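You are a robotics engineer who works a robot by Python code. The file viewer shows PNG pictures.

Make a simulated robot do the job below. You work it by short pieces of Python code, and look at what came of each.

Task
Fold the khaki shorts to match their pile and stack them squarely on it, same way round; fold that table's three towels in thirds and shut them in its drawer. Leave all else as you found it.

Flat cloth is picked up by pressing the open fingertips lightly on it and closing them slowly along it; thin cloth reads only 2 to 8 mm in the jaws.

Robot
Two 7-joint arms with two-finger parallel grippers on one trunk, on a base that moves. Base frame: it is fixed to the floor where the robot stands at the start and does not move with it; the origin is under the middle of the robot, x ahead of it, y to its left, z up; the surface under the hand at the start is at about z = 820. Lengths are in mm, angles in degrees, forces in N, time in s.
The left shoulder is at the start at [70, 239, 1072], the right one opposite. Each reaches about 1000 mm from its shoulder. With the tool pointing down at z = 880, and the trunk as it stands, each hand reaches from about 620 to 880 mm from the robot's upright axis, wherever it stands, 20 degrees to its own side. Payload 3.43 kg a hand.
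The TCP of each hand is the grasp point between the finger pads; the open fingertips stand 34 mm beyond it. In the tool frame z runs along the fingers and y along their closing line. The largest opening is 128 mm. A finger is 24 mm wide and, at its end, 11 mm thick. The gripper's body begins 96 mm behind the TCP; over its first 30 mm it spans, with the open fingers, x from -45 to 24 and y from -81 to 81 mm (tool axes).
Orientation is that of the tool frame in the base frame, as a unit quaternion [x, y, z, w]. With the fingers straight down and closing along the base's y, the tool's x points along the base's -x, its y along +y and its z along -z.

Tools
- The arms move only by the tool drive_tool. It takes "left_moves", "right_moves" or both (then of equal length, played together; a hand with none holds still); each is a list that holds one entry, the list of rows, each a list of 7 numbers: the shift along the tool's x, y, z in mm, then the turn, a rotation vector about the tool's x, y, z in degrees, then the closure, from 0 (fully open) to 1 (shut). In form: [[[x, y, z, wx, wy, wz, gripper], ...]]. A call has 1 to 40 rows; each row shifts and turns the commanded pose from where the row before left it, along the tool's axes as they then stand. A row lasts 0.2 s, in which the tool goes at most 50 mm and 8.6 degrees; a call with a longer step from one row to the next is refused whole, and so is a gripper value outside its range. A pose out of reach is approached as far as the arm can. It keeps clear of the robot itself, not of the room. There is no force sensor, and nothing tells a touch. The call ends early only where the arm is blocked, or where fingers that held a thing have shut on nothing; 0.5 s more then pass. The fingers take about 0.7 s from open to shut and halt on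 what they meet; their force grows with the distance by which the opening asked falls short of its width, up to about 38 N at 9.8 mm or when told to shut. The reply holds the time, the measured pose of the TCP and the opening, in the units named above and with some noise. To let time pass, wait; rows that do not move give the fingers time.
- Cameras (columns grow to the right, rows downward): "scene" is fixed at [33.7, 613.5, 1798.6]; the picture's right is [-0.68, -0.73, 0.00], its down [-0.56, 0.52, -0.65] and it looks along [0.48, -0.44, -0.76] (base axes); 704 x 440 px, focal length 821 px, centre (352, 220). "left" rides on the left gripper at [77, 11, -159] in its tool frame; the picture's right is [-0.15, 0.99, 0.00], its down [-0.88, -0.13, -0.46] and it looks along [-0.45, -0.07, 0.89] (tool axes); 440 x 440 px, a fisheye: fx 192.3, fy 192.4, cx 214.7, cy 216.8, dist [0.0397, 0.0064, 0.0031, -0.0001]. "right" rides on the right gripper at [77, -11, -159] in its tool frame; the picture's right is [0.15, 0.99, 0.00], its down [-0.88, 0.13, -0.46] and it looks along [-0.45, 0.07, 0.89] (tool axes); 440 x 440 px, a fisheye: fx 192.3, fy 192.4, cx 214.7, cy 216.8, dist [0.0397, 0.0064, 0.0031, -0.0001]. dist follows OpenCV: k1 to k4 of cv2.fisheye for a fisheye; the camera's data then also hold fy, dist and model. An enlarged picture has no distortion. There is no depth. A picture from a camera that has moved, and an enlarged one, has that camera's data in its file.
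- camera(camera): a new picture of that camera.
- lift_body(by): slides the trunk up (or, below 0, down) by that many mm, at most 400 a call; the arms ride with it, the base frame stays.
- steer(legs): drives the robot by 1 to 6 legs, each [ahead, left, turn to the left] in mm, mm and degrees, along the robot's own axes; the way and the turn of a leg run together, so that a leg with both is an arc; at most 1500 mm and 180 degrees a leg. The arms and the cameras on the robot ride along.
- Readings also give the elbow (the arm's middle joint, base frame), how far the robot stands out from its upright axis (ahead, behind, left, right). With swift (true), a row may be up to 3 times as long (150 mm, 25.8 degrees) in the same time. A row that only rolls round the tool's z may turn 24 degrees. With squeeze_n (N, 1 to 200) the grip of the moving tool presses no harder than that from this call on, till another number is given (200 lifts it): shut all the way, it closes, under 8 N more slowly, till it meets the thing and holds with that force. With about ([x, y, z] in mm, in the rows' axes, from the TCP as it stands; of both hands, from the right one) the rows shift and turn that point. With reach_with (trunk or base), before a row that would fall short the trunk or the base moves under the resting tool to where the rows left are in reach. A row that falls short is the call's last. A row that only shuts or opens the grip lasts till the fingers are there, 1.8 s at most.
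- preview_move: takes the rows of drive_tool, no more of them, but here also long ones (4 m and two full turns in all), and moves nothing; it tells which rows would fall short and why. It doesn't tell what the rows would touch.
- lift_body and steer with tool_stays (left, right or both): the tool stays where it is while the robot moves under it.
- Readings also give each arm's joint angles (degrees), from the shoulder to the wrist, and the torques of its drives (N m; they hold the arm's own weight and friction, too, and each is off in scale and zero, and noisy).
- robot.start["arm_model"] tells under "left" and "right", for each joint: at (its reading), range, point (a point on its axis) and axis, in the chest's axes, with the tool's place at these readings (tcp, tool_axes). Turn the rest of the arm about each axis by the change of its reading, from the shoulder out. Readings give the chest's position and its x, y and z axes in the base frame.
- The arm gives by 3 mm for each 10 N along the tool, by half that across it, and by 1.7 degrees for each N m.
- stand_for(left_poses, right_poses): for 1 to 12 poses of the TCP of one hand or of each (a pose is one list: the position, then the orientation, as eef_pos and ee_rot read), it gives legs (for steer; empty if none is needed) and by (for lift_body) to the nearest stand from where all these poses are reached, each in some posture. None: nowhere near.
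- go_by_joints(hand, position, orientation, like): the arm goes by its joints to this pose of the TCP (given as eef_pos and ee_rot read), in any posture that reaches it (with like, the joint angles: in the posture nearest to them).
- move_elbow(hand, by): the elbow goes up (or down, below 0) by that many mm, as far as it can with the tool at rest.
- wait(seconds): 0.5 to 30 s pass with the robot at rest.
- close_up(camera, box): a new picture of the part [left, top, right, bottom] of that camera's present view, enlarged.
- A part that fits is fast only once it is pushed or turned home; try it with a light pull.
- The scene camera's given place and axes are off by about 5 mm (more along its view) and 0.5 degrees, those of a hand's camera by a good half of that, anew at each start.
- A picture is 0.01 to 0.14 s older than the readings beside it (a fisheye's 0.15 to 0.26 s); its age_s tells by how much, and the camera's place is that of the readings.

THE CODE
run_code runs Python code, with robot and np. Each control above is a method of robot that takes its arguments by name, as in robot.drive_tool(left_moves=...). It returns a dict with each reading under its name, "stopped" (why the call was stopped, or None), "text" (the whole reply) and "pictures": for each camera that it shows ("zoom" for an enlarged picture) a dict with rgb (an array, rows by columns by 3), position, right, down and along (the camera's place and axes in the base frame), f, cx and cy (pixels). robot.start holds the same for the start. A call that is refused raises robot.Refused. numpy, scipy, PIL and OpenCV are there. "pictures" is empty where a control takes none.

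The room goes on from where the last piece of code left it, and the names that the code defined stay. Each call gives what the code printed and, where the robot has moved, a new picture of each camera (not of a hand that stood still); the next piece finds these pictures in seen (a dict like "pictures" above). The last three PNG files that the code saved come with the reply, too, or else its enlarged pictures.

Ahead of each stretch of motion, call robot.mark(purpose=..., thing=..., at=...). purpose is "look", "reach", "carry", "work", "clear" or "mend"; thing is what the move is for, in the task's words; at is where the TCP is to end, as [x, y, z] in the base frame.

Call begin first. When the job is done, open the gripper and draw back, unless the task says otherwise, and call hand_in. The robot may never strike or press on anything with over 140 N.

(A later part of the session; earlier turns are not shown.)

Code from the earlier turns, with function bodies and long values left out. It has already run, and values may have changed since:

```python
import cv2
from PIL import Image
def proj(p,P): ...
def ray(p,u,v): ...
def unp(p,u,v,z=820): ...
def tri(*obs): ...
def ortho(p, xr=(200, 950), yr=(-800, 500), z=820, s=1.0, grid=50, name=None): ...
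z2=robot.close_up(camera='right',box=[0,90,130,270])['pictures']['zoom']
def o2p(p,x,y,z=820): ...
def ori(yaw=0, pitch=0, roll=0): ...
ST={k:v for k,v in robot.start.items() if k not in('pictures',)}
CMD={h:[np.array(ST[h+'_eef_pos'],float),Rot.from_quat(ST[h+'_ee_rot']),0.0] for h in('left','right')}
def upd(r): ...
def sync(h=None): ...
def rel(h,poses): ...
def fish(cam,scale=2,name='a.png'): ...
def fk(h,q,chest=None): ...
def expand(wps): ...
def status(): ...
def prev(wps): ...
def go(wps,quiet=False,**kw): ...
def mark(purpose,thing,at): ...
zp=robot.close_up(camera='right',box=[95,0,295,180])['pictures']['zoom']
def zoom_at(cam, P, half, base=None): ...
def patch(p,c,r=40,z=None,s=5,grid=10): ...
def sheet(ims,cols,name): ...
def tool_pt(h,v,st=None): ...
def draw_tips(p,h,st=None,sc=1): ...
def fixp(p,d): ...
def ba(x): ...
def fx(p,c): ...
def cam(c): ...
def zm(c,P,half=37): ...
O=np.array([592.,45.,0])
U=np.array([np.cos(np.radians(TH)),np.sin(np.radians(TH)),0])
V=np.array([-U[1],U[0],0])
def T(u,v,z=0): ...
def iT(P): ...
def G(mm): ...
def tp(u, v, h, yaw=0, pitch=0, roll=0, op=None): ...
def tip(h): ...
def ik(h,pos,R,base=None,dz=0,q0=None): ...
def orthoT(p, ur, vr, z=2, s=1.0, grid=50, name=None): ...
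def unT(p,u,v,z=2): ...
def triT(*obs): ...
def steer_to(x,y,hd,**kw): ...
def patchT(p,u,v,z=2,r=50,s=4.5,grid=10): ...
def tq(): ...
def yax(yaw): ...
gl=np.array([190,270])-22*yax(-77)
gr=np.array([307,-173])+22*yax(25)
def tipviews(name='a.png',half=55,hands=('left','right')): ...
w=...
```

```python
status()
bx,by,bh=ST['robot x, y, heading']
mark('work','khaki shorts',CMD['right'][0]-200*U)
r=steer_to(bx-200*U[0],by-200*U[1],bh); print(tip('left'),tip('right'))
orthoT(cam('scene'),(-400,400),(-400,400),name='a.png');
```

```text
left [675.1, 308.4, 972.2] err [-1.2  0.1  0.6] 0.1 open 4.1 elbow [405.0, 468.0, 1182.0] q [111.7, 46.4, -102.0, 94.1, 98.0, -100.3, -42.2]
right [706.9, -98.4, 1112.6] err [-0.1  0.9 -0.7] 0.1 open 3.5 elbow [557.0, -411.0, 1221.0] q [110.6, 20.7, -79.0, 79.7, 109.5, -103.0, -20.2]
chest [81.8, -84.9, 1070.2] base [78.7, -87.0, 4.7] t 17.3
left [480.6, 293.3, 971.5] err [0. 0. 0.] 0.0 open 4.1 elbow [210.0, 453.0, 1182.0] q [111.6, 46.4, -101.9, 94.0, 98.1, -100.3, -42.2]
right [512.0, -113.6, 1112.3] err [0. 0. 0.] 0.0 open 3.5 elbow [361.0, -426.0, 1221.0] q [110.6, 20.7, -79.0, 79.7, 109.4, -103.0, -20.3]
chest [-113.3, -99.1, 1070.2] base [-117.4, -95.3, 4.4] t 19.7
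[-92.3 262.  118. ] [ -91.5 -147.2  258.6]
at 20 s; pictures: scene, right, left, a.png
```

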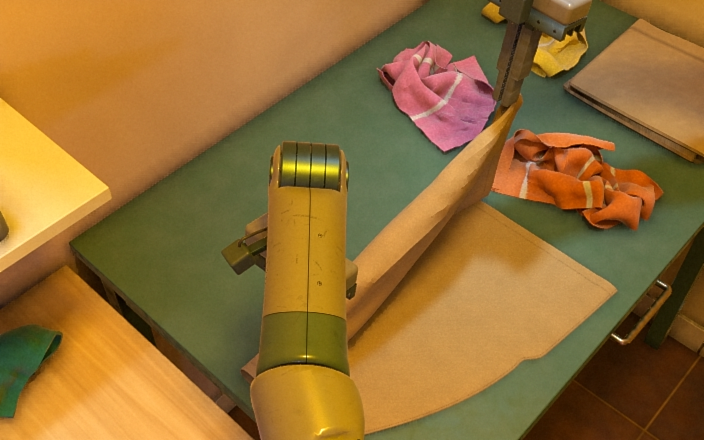

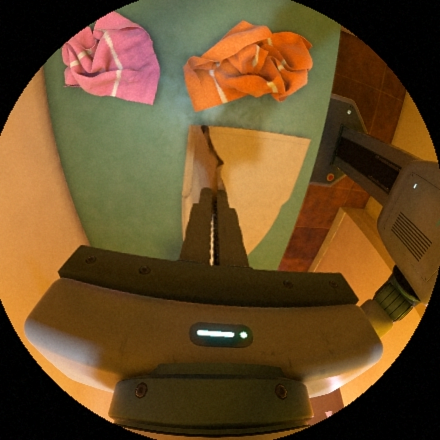

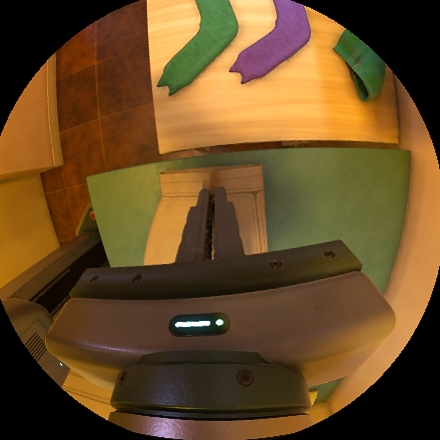

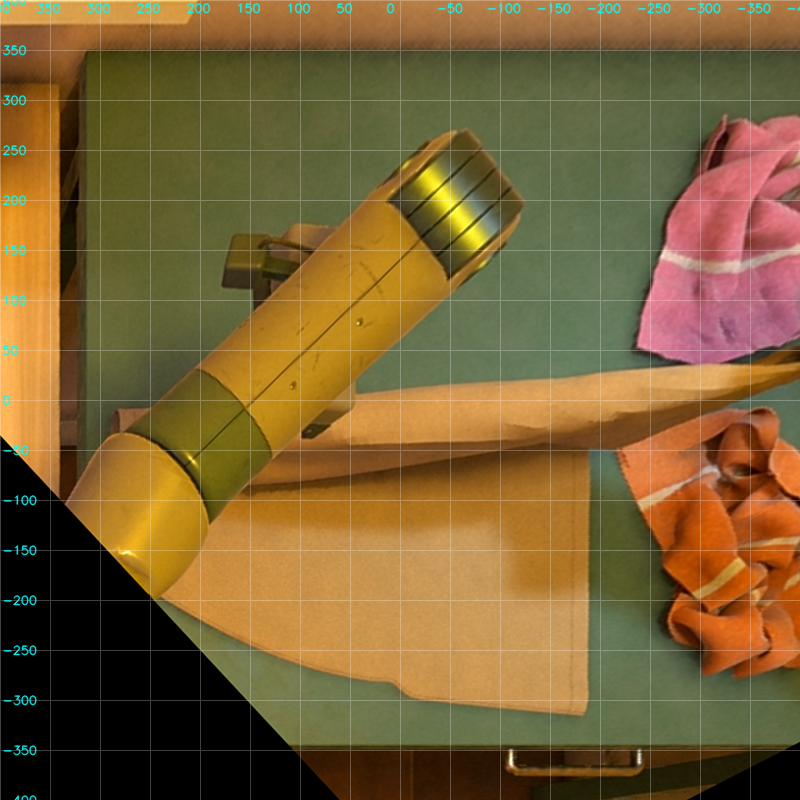

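```python
P2={k:fx(v,k) for k,v in seen.items()}
w=[{'left':tp(-128,262,80,-96,-6,12),'right':tp(-215,-150,172,112,4,-8),'v':35},
   {'left':tp(-152,262,35,-103,-2,24),'right':tp(-280,-151,50,138,0,-18),'v':30}]
if prev(w+[{'left':tp(-160,262,14,-105,0,28),'right':tp(-290,-151,14,140,0,-20)}]):
    mark('work','khaki shorts',w[-1]['right'][0]); go(w)
    orthoT(cam('scene'),(-400,100),(-300,350),s=1.5,name='a.png'); tipviews('b.png',90)
```

```text
11 rows: every row is in reach
left [406.3, 295.4, 886.5] err [-0.2 -0.2  0. ] 0.3 open 4.1 elbow [76.0, 547.0, 1104.0] q [103.2, 70.2, -99.7, 127.2, 76.5, -73.8, -44.2]
right [317.8, -135.0, 901.9] err [-0.2  0.4 -0.4] 0.3 open 3.5 elbow [356.0, -518.0, 1096.0] q [93.2, 33.9, -81.5, 139.6, 84.2, -85.3, -31.9]
chest [-115.0, -99.2, 1069.5] base [-117.4, -95.4, 4.4] t 24.3
at 25 s; pictures: scene, right, left, a.png, b.png
```

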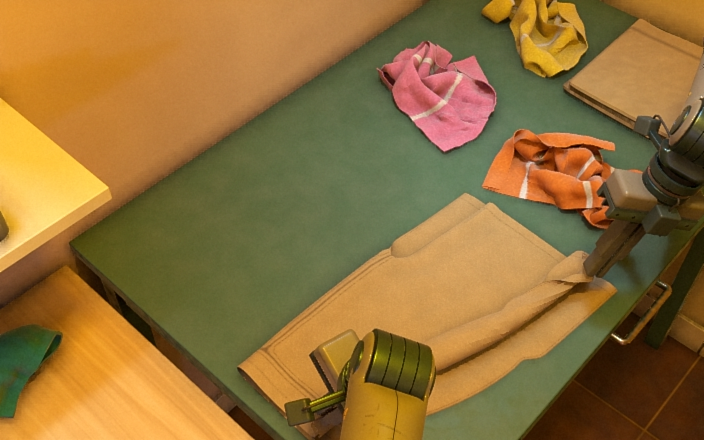

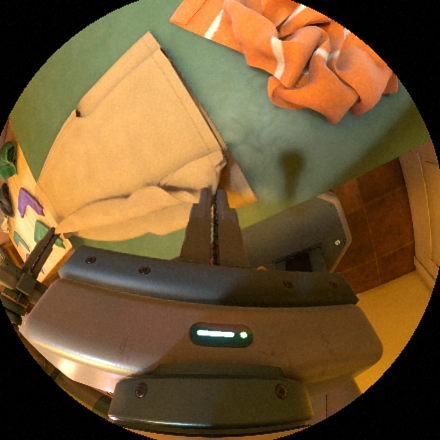

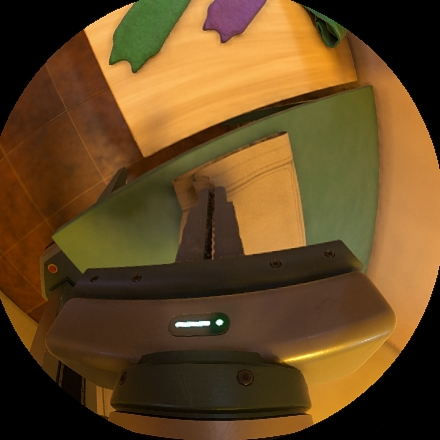

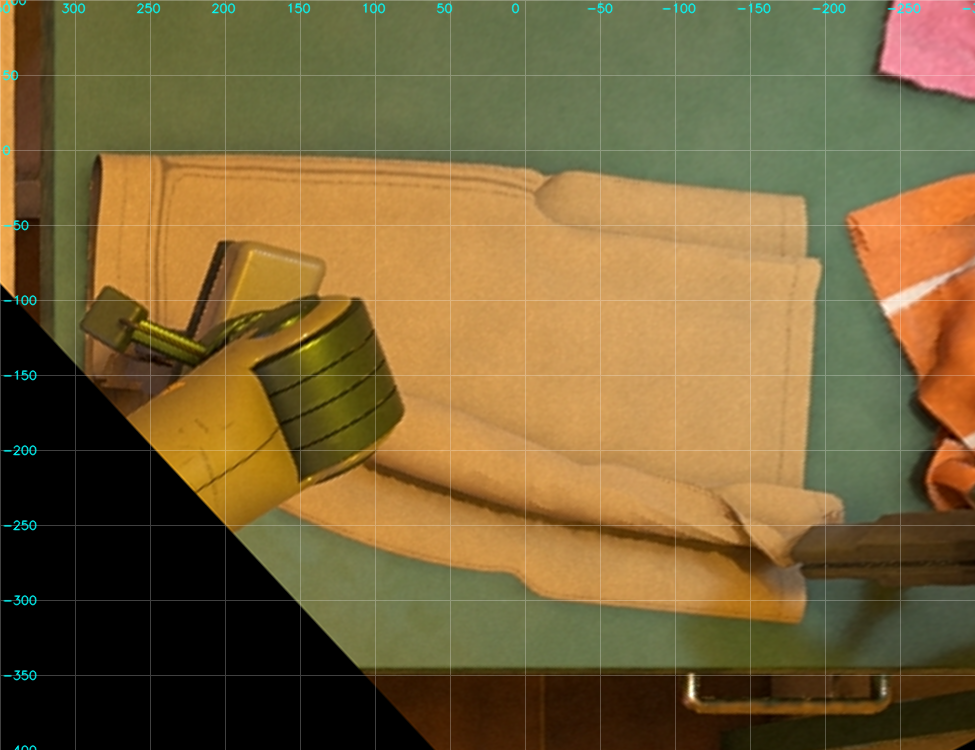

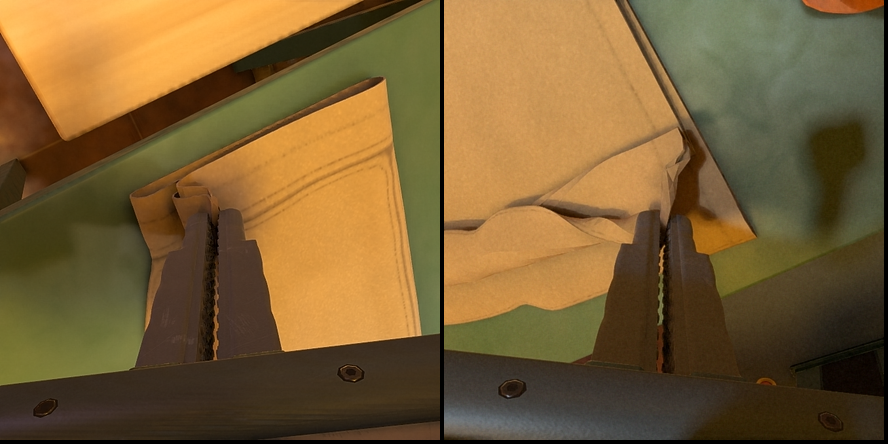

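```python
a=zm('scene',T(-230,-60,10),75); Image.fromarray(cv2.resize(a['rgb'],None,fx=1.6,fy=1.6,interpolation=cv2.INTER_CUBIC)).save('a.png')
b=zm('right',T(-230,0,10),50); c=zm('right',T(-250,-130,20),45); d=zm('left',T(-170,270,20),40); e=zm('right',T(-30,0,10),40)
sheet([b['rgb'],c['rgb'],d['rgb'],e['rgb']],2,'b.png')
```

```text
at 25 s; pictures: a.png, b.png
```

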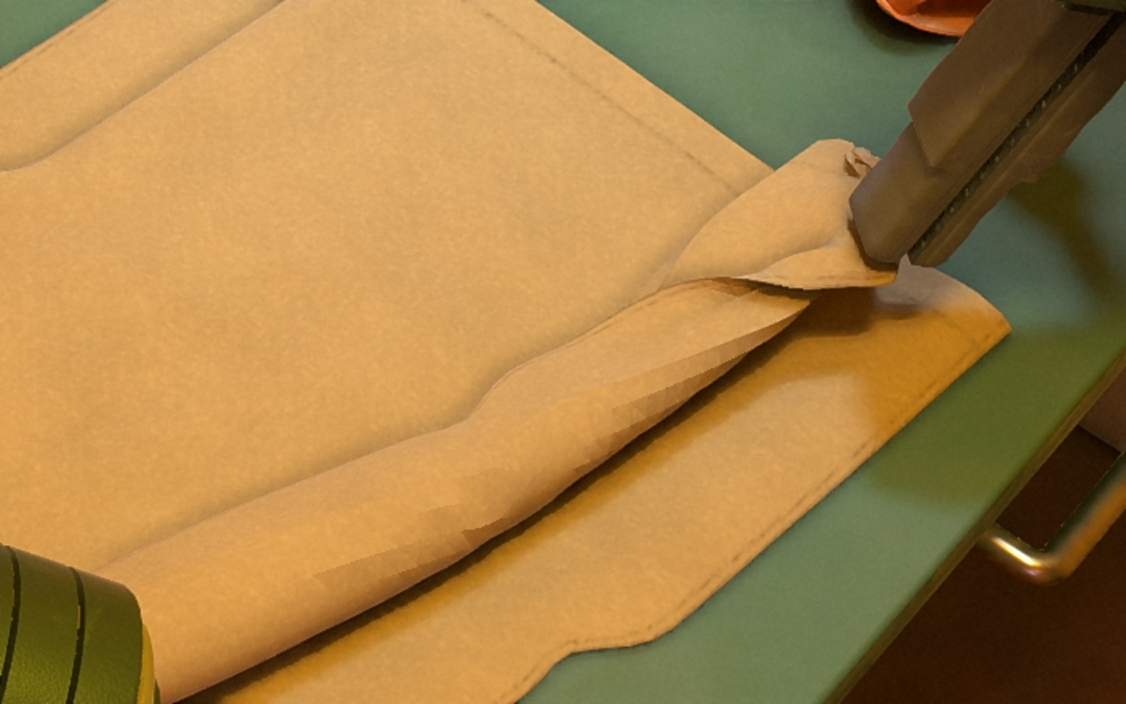

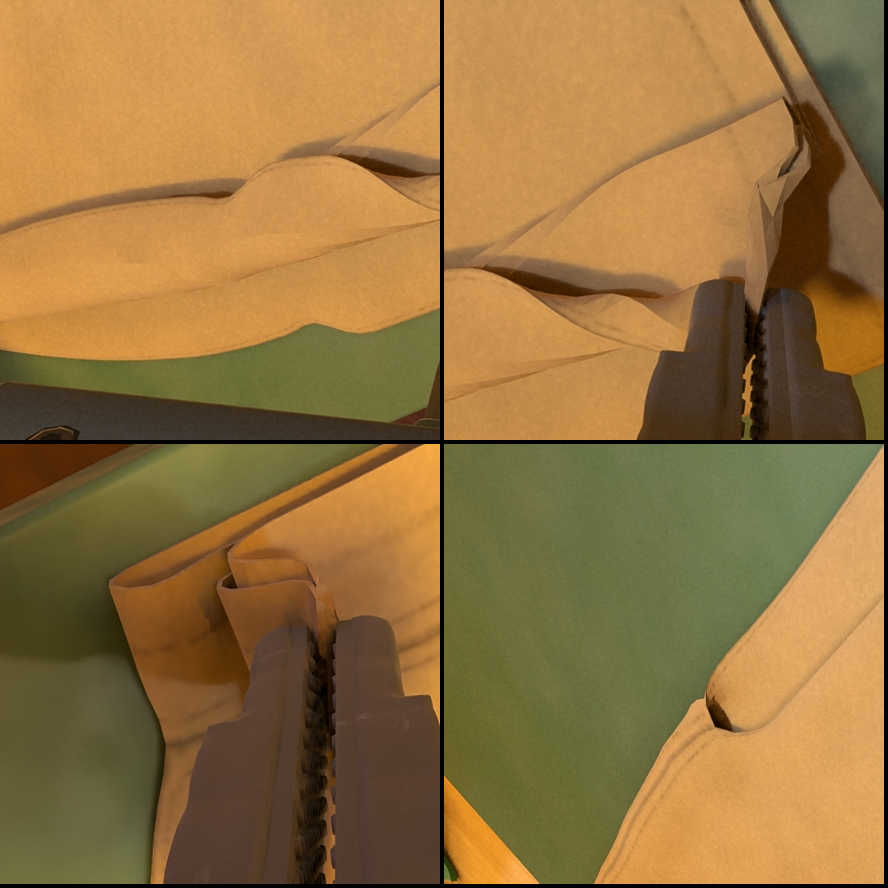

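```python
w=[{'left':tp(-95,262,85,-98,-3,14),'right':tp(-160,-150,152,120,2,-10),'v':40},
   {'left':tp(-14,262,160,-94,-5,5),'right':tp(-20,-149,258,102,5,-3),'v':40}]
if prev(w):
    mark('mend','khaki shorts',w[-1]['right'][0]); go(w)
    orthoT(cam('scene'),(-400,150),(-300,350),s=1.5,name='a.png')
    sheet([zm('left',T(-30,285,30),60)['rgb'],zm('right',T(-40,-170,30),55)['rgb']],2,'b.png')
```

```text
10 rows: every row is in reach
left [554.3, 301.3, 1015.6] err [-0.7 -0.9  0.8] 0.4 open 4.1 elbow [231.0, 429.0, 1191.0] q [111.7, 42.0, -98.4, 78.7, 97.1, -97.4, -58.6]
right [582.1, -108.6, 1113.7] err [-0.5 -0.2  0.8] 0.4 open 3.5 elbow [370.0, -373.0, 1220.0] q [110.0, 13.5, -79.7, 61.5, 102.4, -106.1, -49.9]
chest [-113.7, -99.0, 1069.5] base [-117.4, -95.4, 4.4] t 27.2
at 28 s; pictures: scene, right, left, a.png, b.png
```

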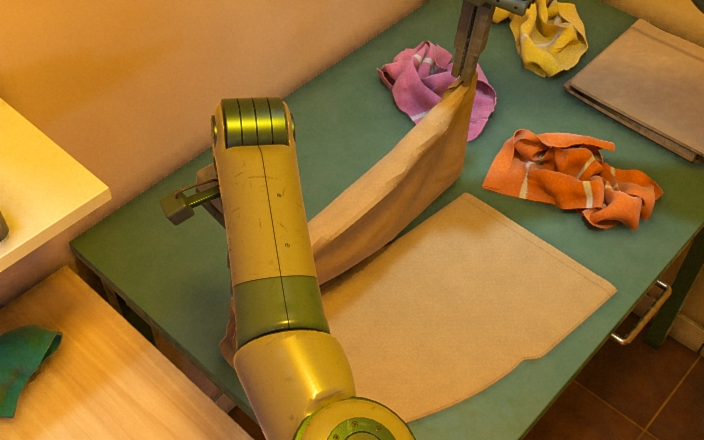

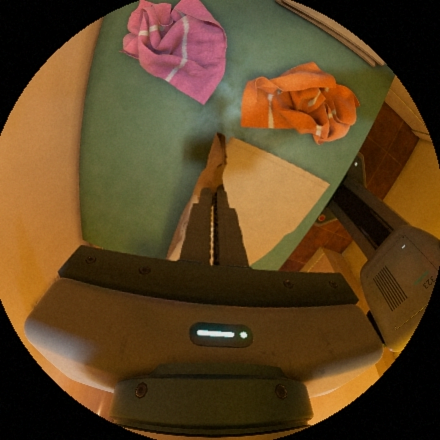

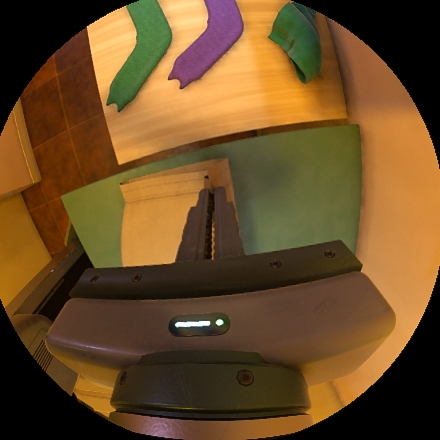

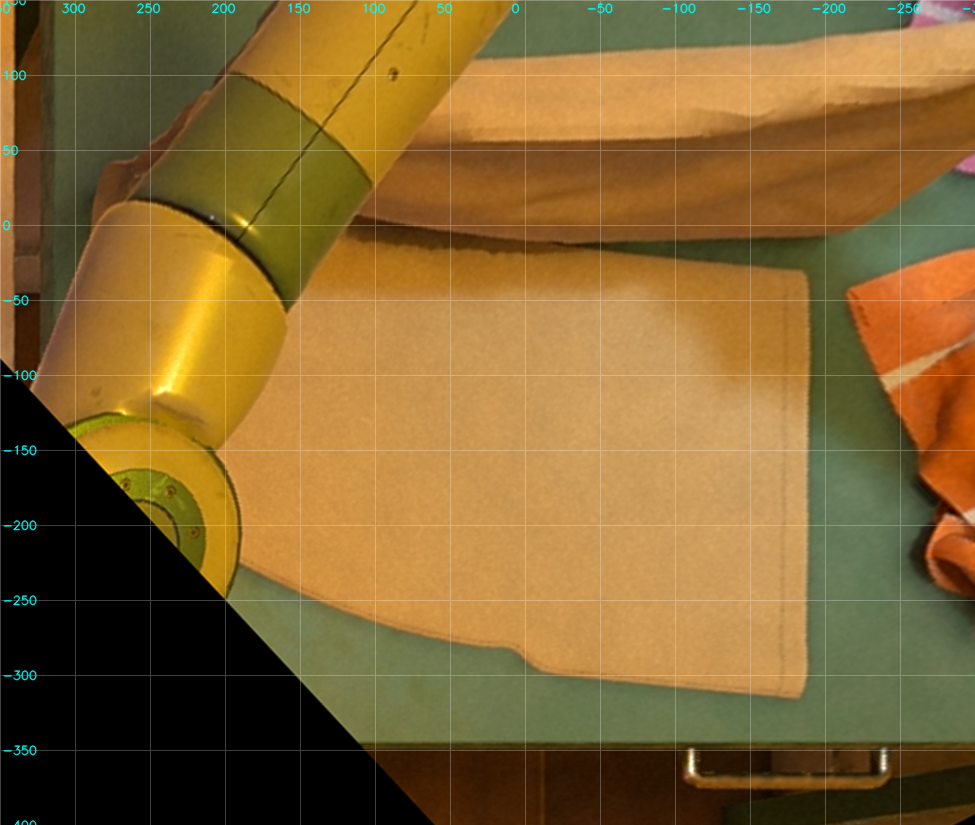

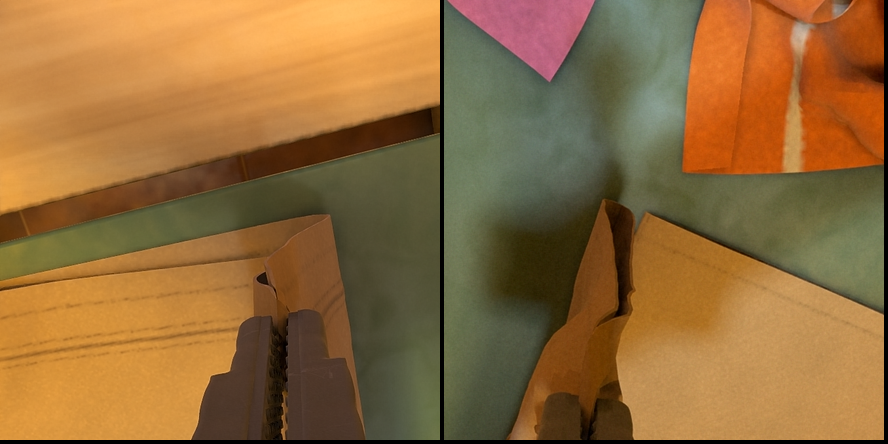

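```python
w=[{'left':tp(-28,262,148,-95,-5,7),'right':tp(-36,-149,232,104,5,-4),'v':30},
   {'left':tp(-86,262,92,-98,-3,15),'right':tp(-148,-150,135,120,2,-10),'v':35},
   {'left':tp(-140,262,38,-103,-1,24),'right':tp(-240,-151,50,136,0,-17),'v':30}]
if prev(w):
    mark('mend','khaki shorts',w[-1]['right'][0]); go(w)
    orthoT(cam('scene'),(-400,100),(-300,350),s=1.5,name='a.png'); tipviews('b.png',90)
```

```text
12 rows: every row is in reach
left [418.2, 297.1, 889.9] err [-0.4  0.1  0.6] 0.2 open 4.1 elbow [80.0, 546.0, 1105.0] q [102.8, 69.6, -99.1, 124.8, 77.8, -72.8, -45.8]
right [357.6, -131.7, 902.0] err [-0.4 -0.1 -0.5] 0.4 open 3.5 elbow [356.0, -518.0, 1094.0] q [92.9, 34.0, -82.1, 132.9, 84.1, -85.3, -36.5]
chest [-114.9, -99.1, 1070.1] base [-117.4, -95.4, 4.4] t 32.2
at 32 s; pictures: scene, right, left, a.png, b.png
```

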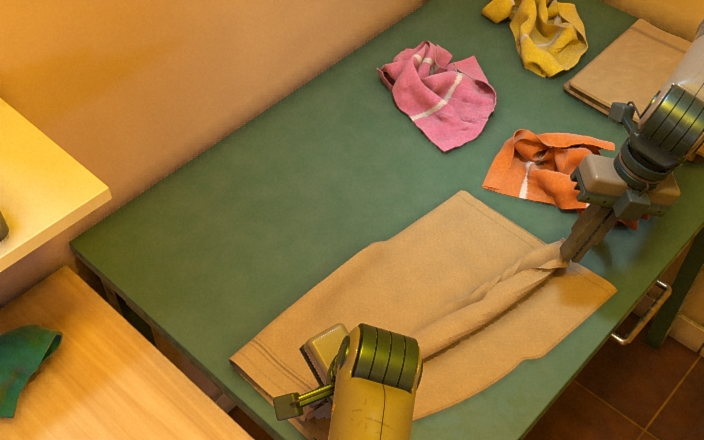

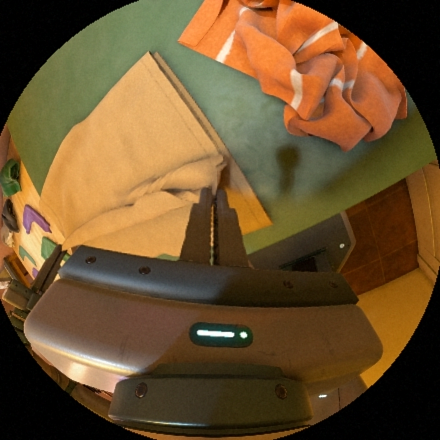

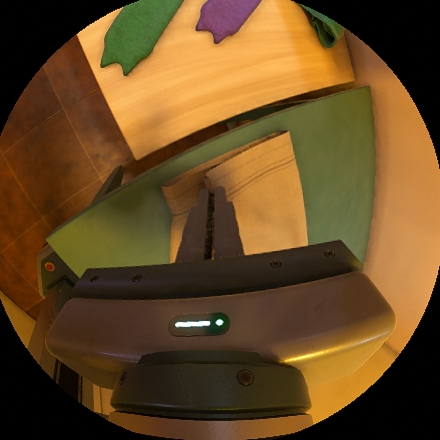

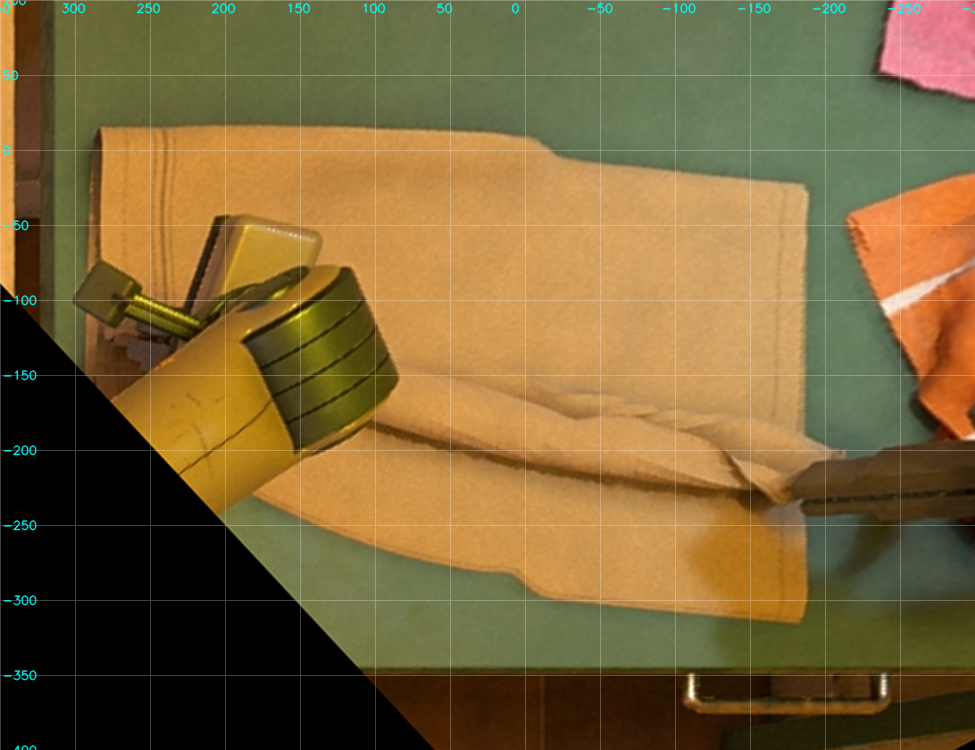

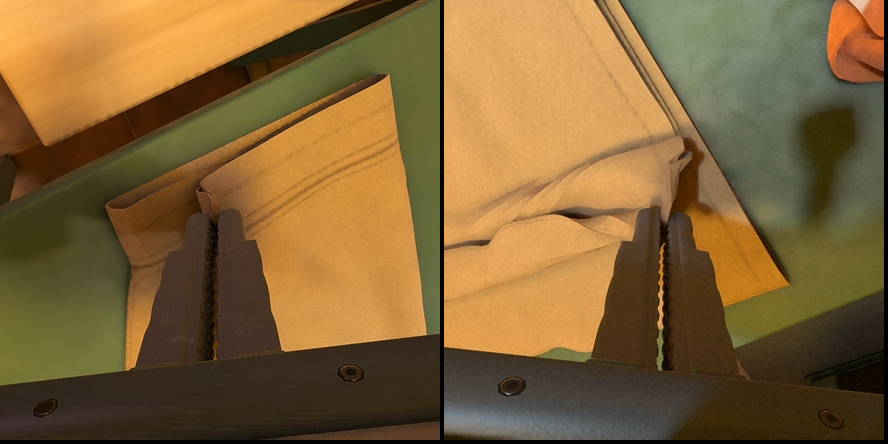

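```python
w=[{'left':tp(-170,263,14,-105,0,28),'right':tp(-290,-154,16,140,0,-18),'v':20}]
if prev(w):
    mark('work','khaki shorts',w[-1]['right'][0]); go(w)
    orthoT(cam('scene'),(-400,100),(-300,350),s=1.5,name='a.png'); tipviews('b.png',70)
```

```text
4 rows: every row is in reach
left [386.1, 297.3, 864.8] err [-0.5  0.2  0.8] 0.1 open 4.1 elbow [39.0, 560.0, 1090.0] q [100.9, 75.6, -101.8, 131.7, 71.4, -66.5, -44.4]
right [308.0, -138.9, 868.7] err [-0.6  0.4  0.4] 0.5 open 3.5 elbow [355.0, -522.0, 1070.0] q [89.4, 34.5, -84.1, 141.9, 78.6, -84.5, -32.2]
chest [-115.4, -99.0, 1070.5] base [-117.4, -95.4, 4.4] t 33.5
at 34 s; pictures: scene, right, left, a.png, b.png
```

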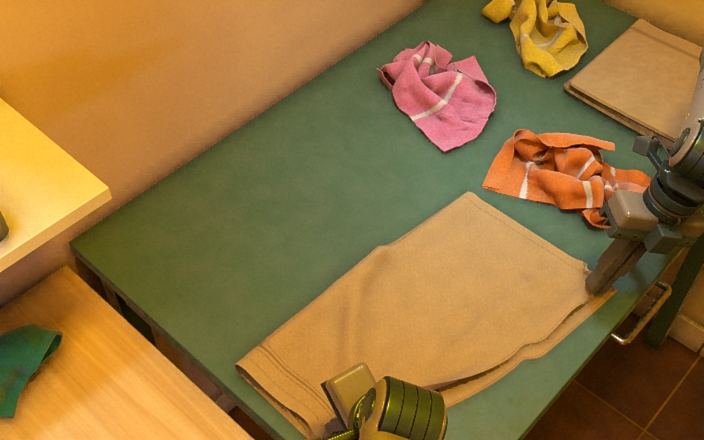

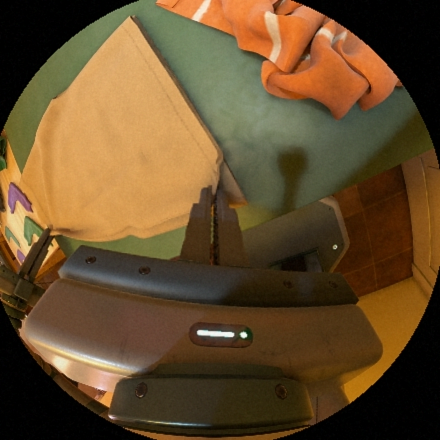

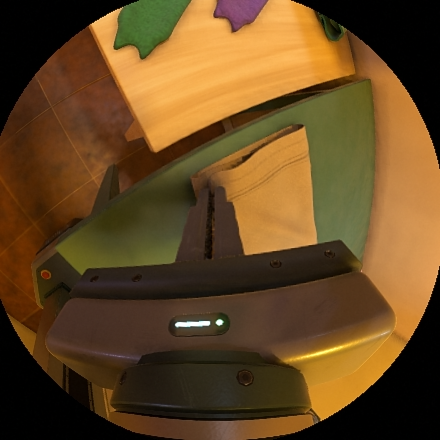

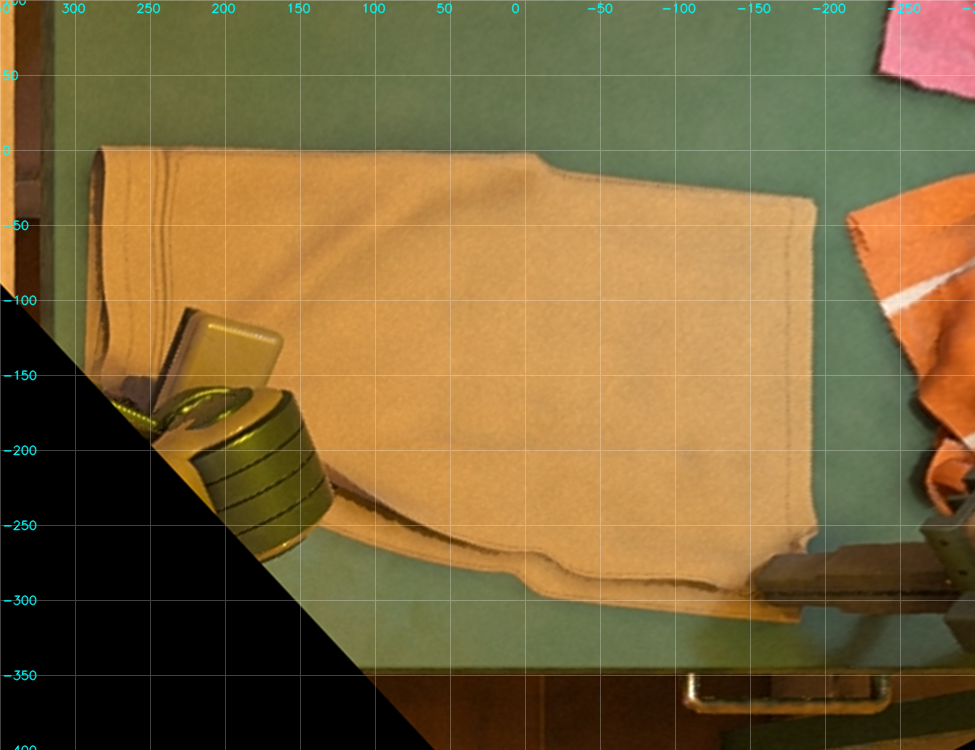

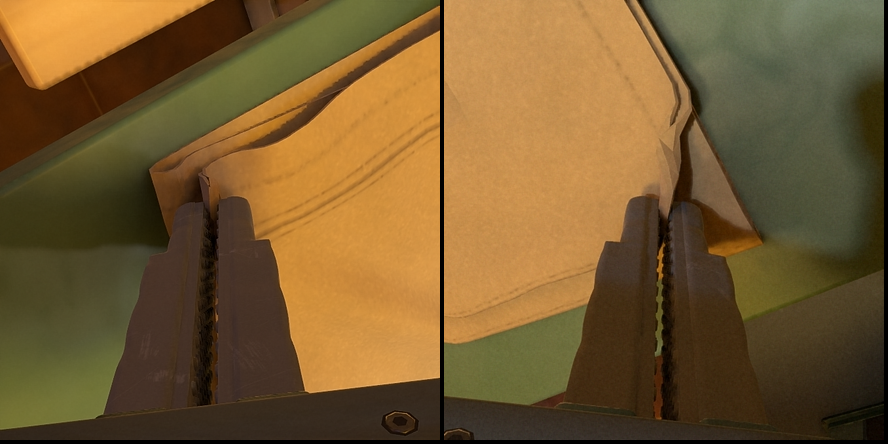

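```python
w=[{'left':tp(-178,266,22,-105,0,28,op=30),'right':tp(-297,-160,22,140,0,-18,op=30),'n':3},
   {'left':tp(-200,268,60,-100,0,22,op=50),'right':tp(-305,-170,62,132,0,-10,op=50),'v':20},
   {'left':tp(-190,270,120,-80,0,10,op=60),'right':tp(-270,-130,130,105,0,0,op=60)}]
if prev(w):
    mark('clear','khaki shorts',w[-1]['right'][0]); go(w)
    orthoT(cam('scene'),(-400,100),(-300,350),s=1.5,name='a.png')
    sheet([orthoT(P2['left'],(-1500,0),(-300,1300),z=-820,s=0.45,grid=100),orthoT(P2['right'],(-1500,0),(-900,700),z=-820,s=0.45,grid=100)],2,'b.png')
```

```text
10 rows: every row is in reach
left [375.2, 297.9, 974.2] err [-0.9 -0.3  0.7] 0.3 open 60.0 elbow [103.0, 529.0, 1154.0] q [114.1, 64.3, -96.6, 120.3, 97.1, -93.6, -24.5]
right [331.9, -105.5, 984.2] err [-0.9 -0.2  0.2] 0.1 open 60.3 elbow [371.0, -440.0, 1179.0] q [104.8, 22.7, -81.4, 119.2, 108.7, -95.5, -6.7]
chest [-115.0, -98.9, 1069.7] base [-117.4, -95.4, 4.4] t 36.5
at 36 s; pictures: scene, right, left, a.png, b.png
```

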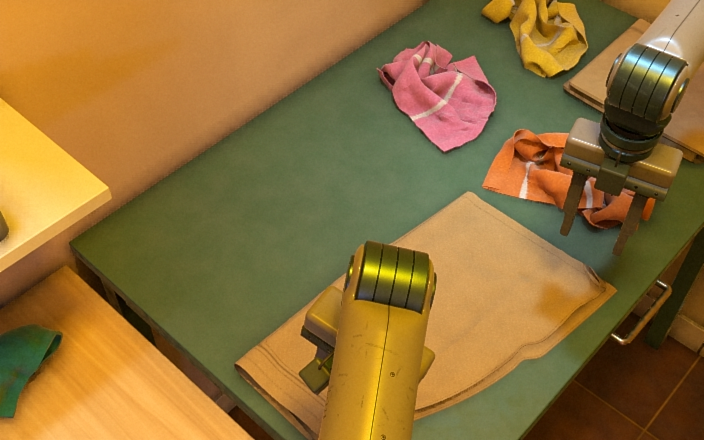

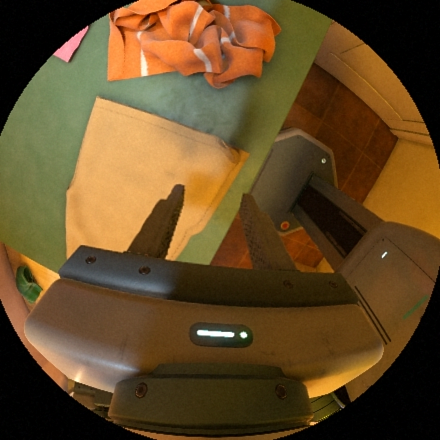

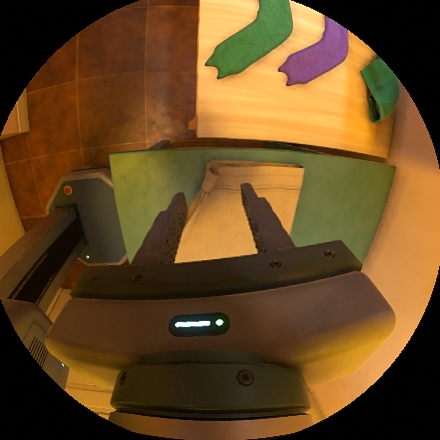

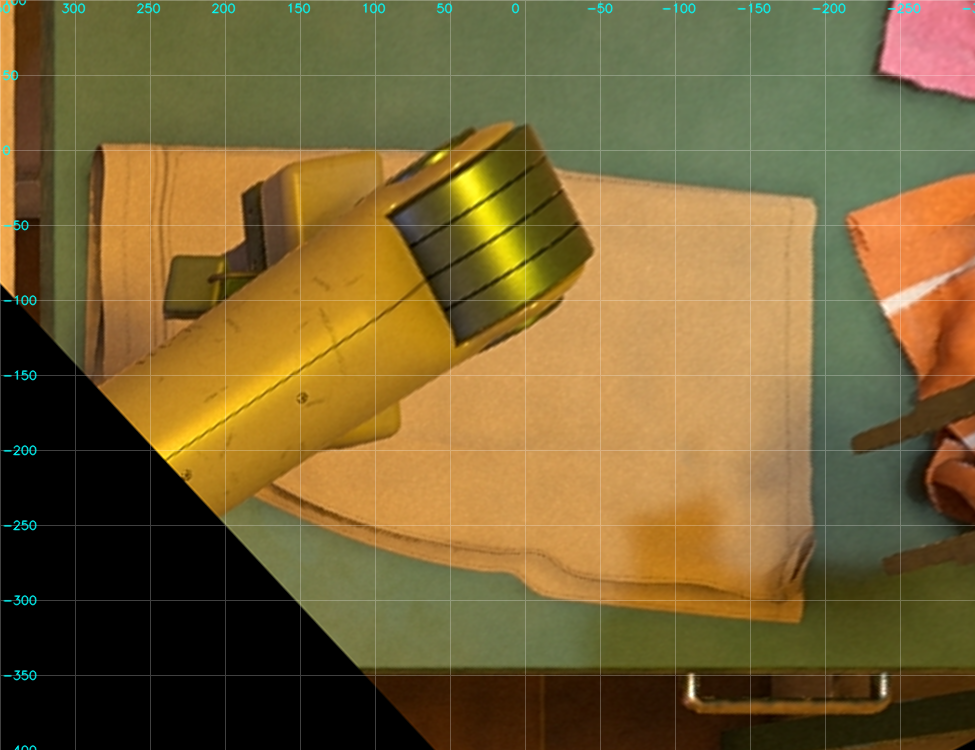

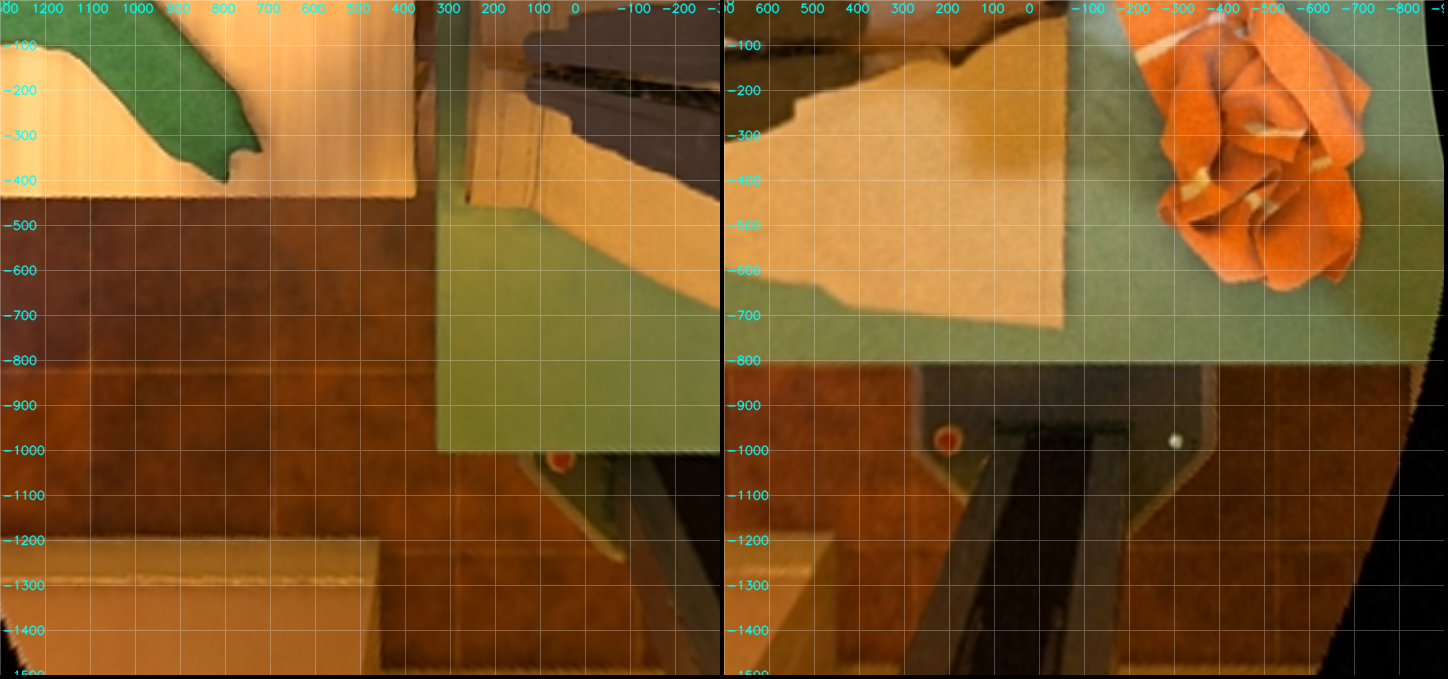

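```python
a=zm('left',T(-170,275,10),37); b=zm('right',T(-295,-170,10),37); c=zm('left',T(-100,280,10),60)
sheet([a['rgb'],b['rgb'],zm('scene',T(-290,-160,10),37)['rgb'][:,130:570]],3,'a.png')
orthoT(c,(-250,50),(190,330),z=6,s=4,grid=10,name='b.png');
```

```text
at 36 s; pictures: a.png, b.png
```

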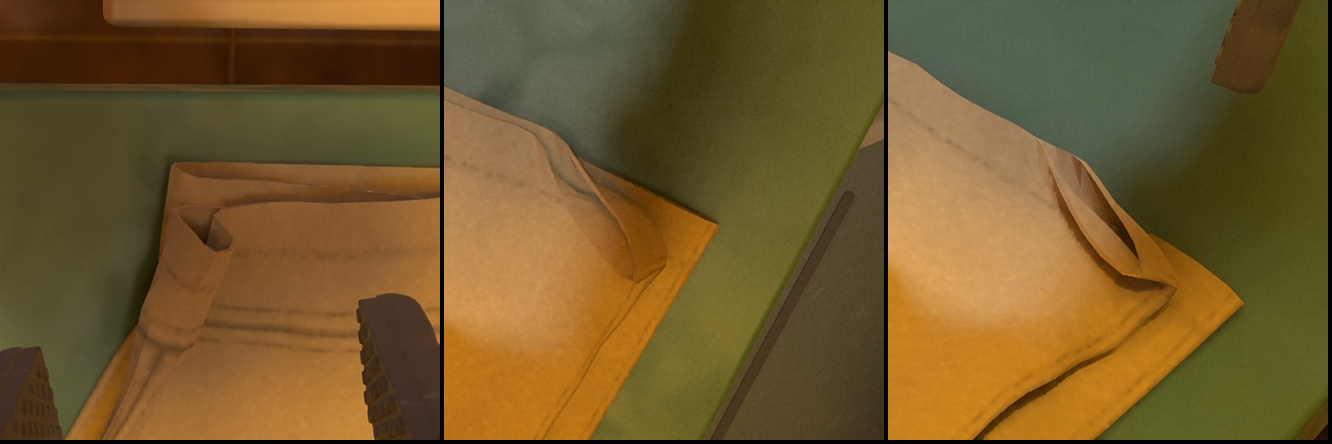

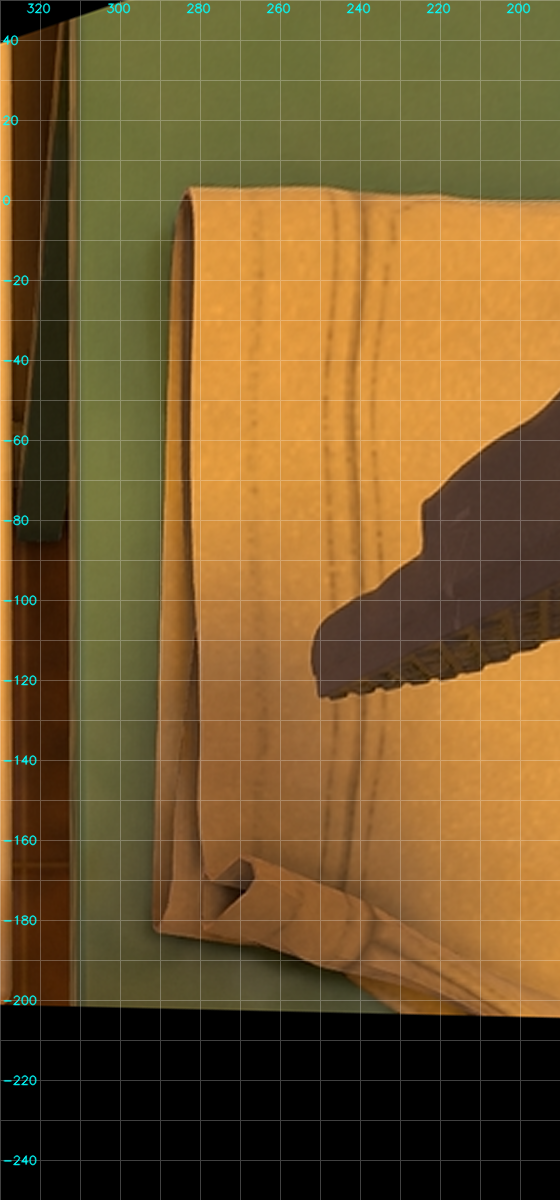

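```python
a=fx(robot.close_up(camera='right',box=[290,10,440,190])['pictures']['zoom'],'right')
def wallview(p,v,ur,zr,s=0.6,name=None):
    # view of the plane v=const; left = +u
    us=np.arange(ur[1],ur[0],-1/s); zs=np.arange(zr[1],zr[0],-1/s); Z,Uu=np.meshgrid(zs,us,indexing='ij')
    Pw=O+Uu[...,None]*U+v*V+Z[...,None]*np.array([0,0,1.]); uv=proj(p,Pw).astype(np.float32)
    im=cv2.remap(np.ascontiguousarray(p['rgb']),uv[...,0],uv[...,1],cv2.INTER_CUBIC)
    for u in range(ur[0],ur[1],200): cv2.putText(im,str(u),(int((ur[1]-u)*s)-15,12),0,0.4,(0,255,255),1)
    for z in range(zr[0],zr[1],200): cv2.putText(im,str(z),(2,int((zr[1]-z)*s)),0,0.4,(0,255,255),1)
    return im
sheet([wallview(fx(z2,'right'),-832,(-1400,400),(0,1400),0.4),wallview(a,-832,(-1400,400),(0,1400),0.4),wallview(fx(zp,'right'),-832,(-1400,400),(0,1400),0.4),wallview(cam('left'),-832,(-1400,400),(0,1400),0.4)],2,'a.png')
Image.fromarray(a['rgb']).save('b.png')
c=fx(robot.close_up(camera='left',box=[20,290,150,420])['pictures']['zoom'],'left'); Image.fromarray(c['rgb']).save('c.png')
```

```text
at 36 s; pictures: a.png, b.png, c.png
```

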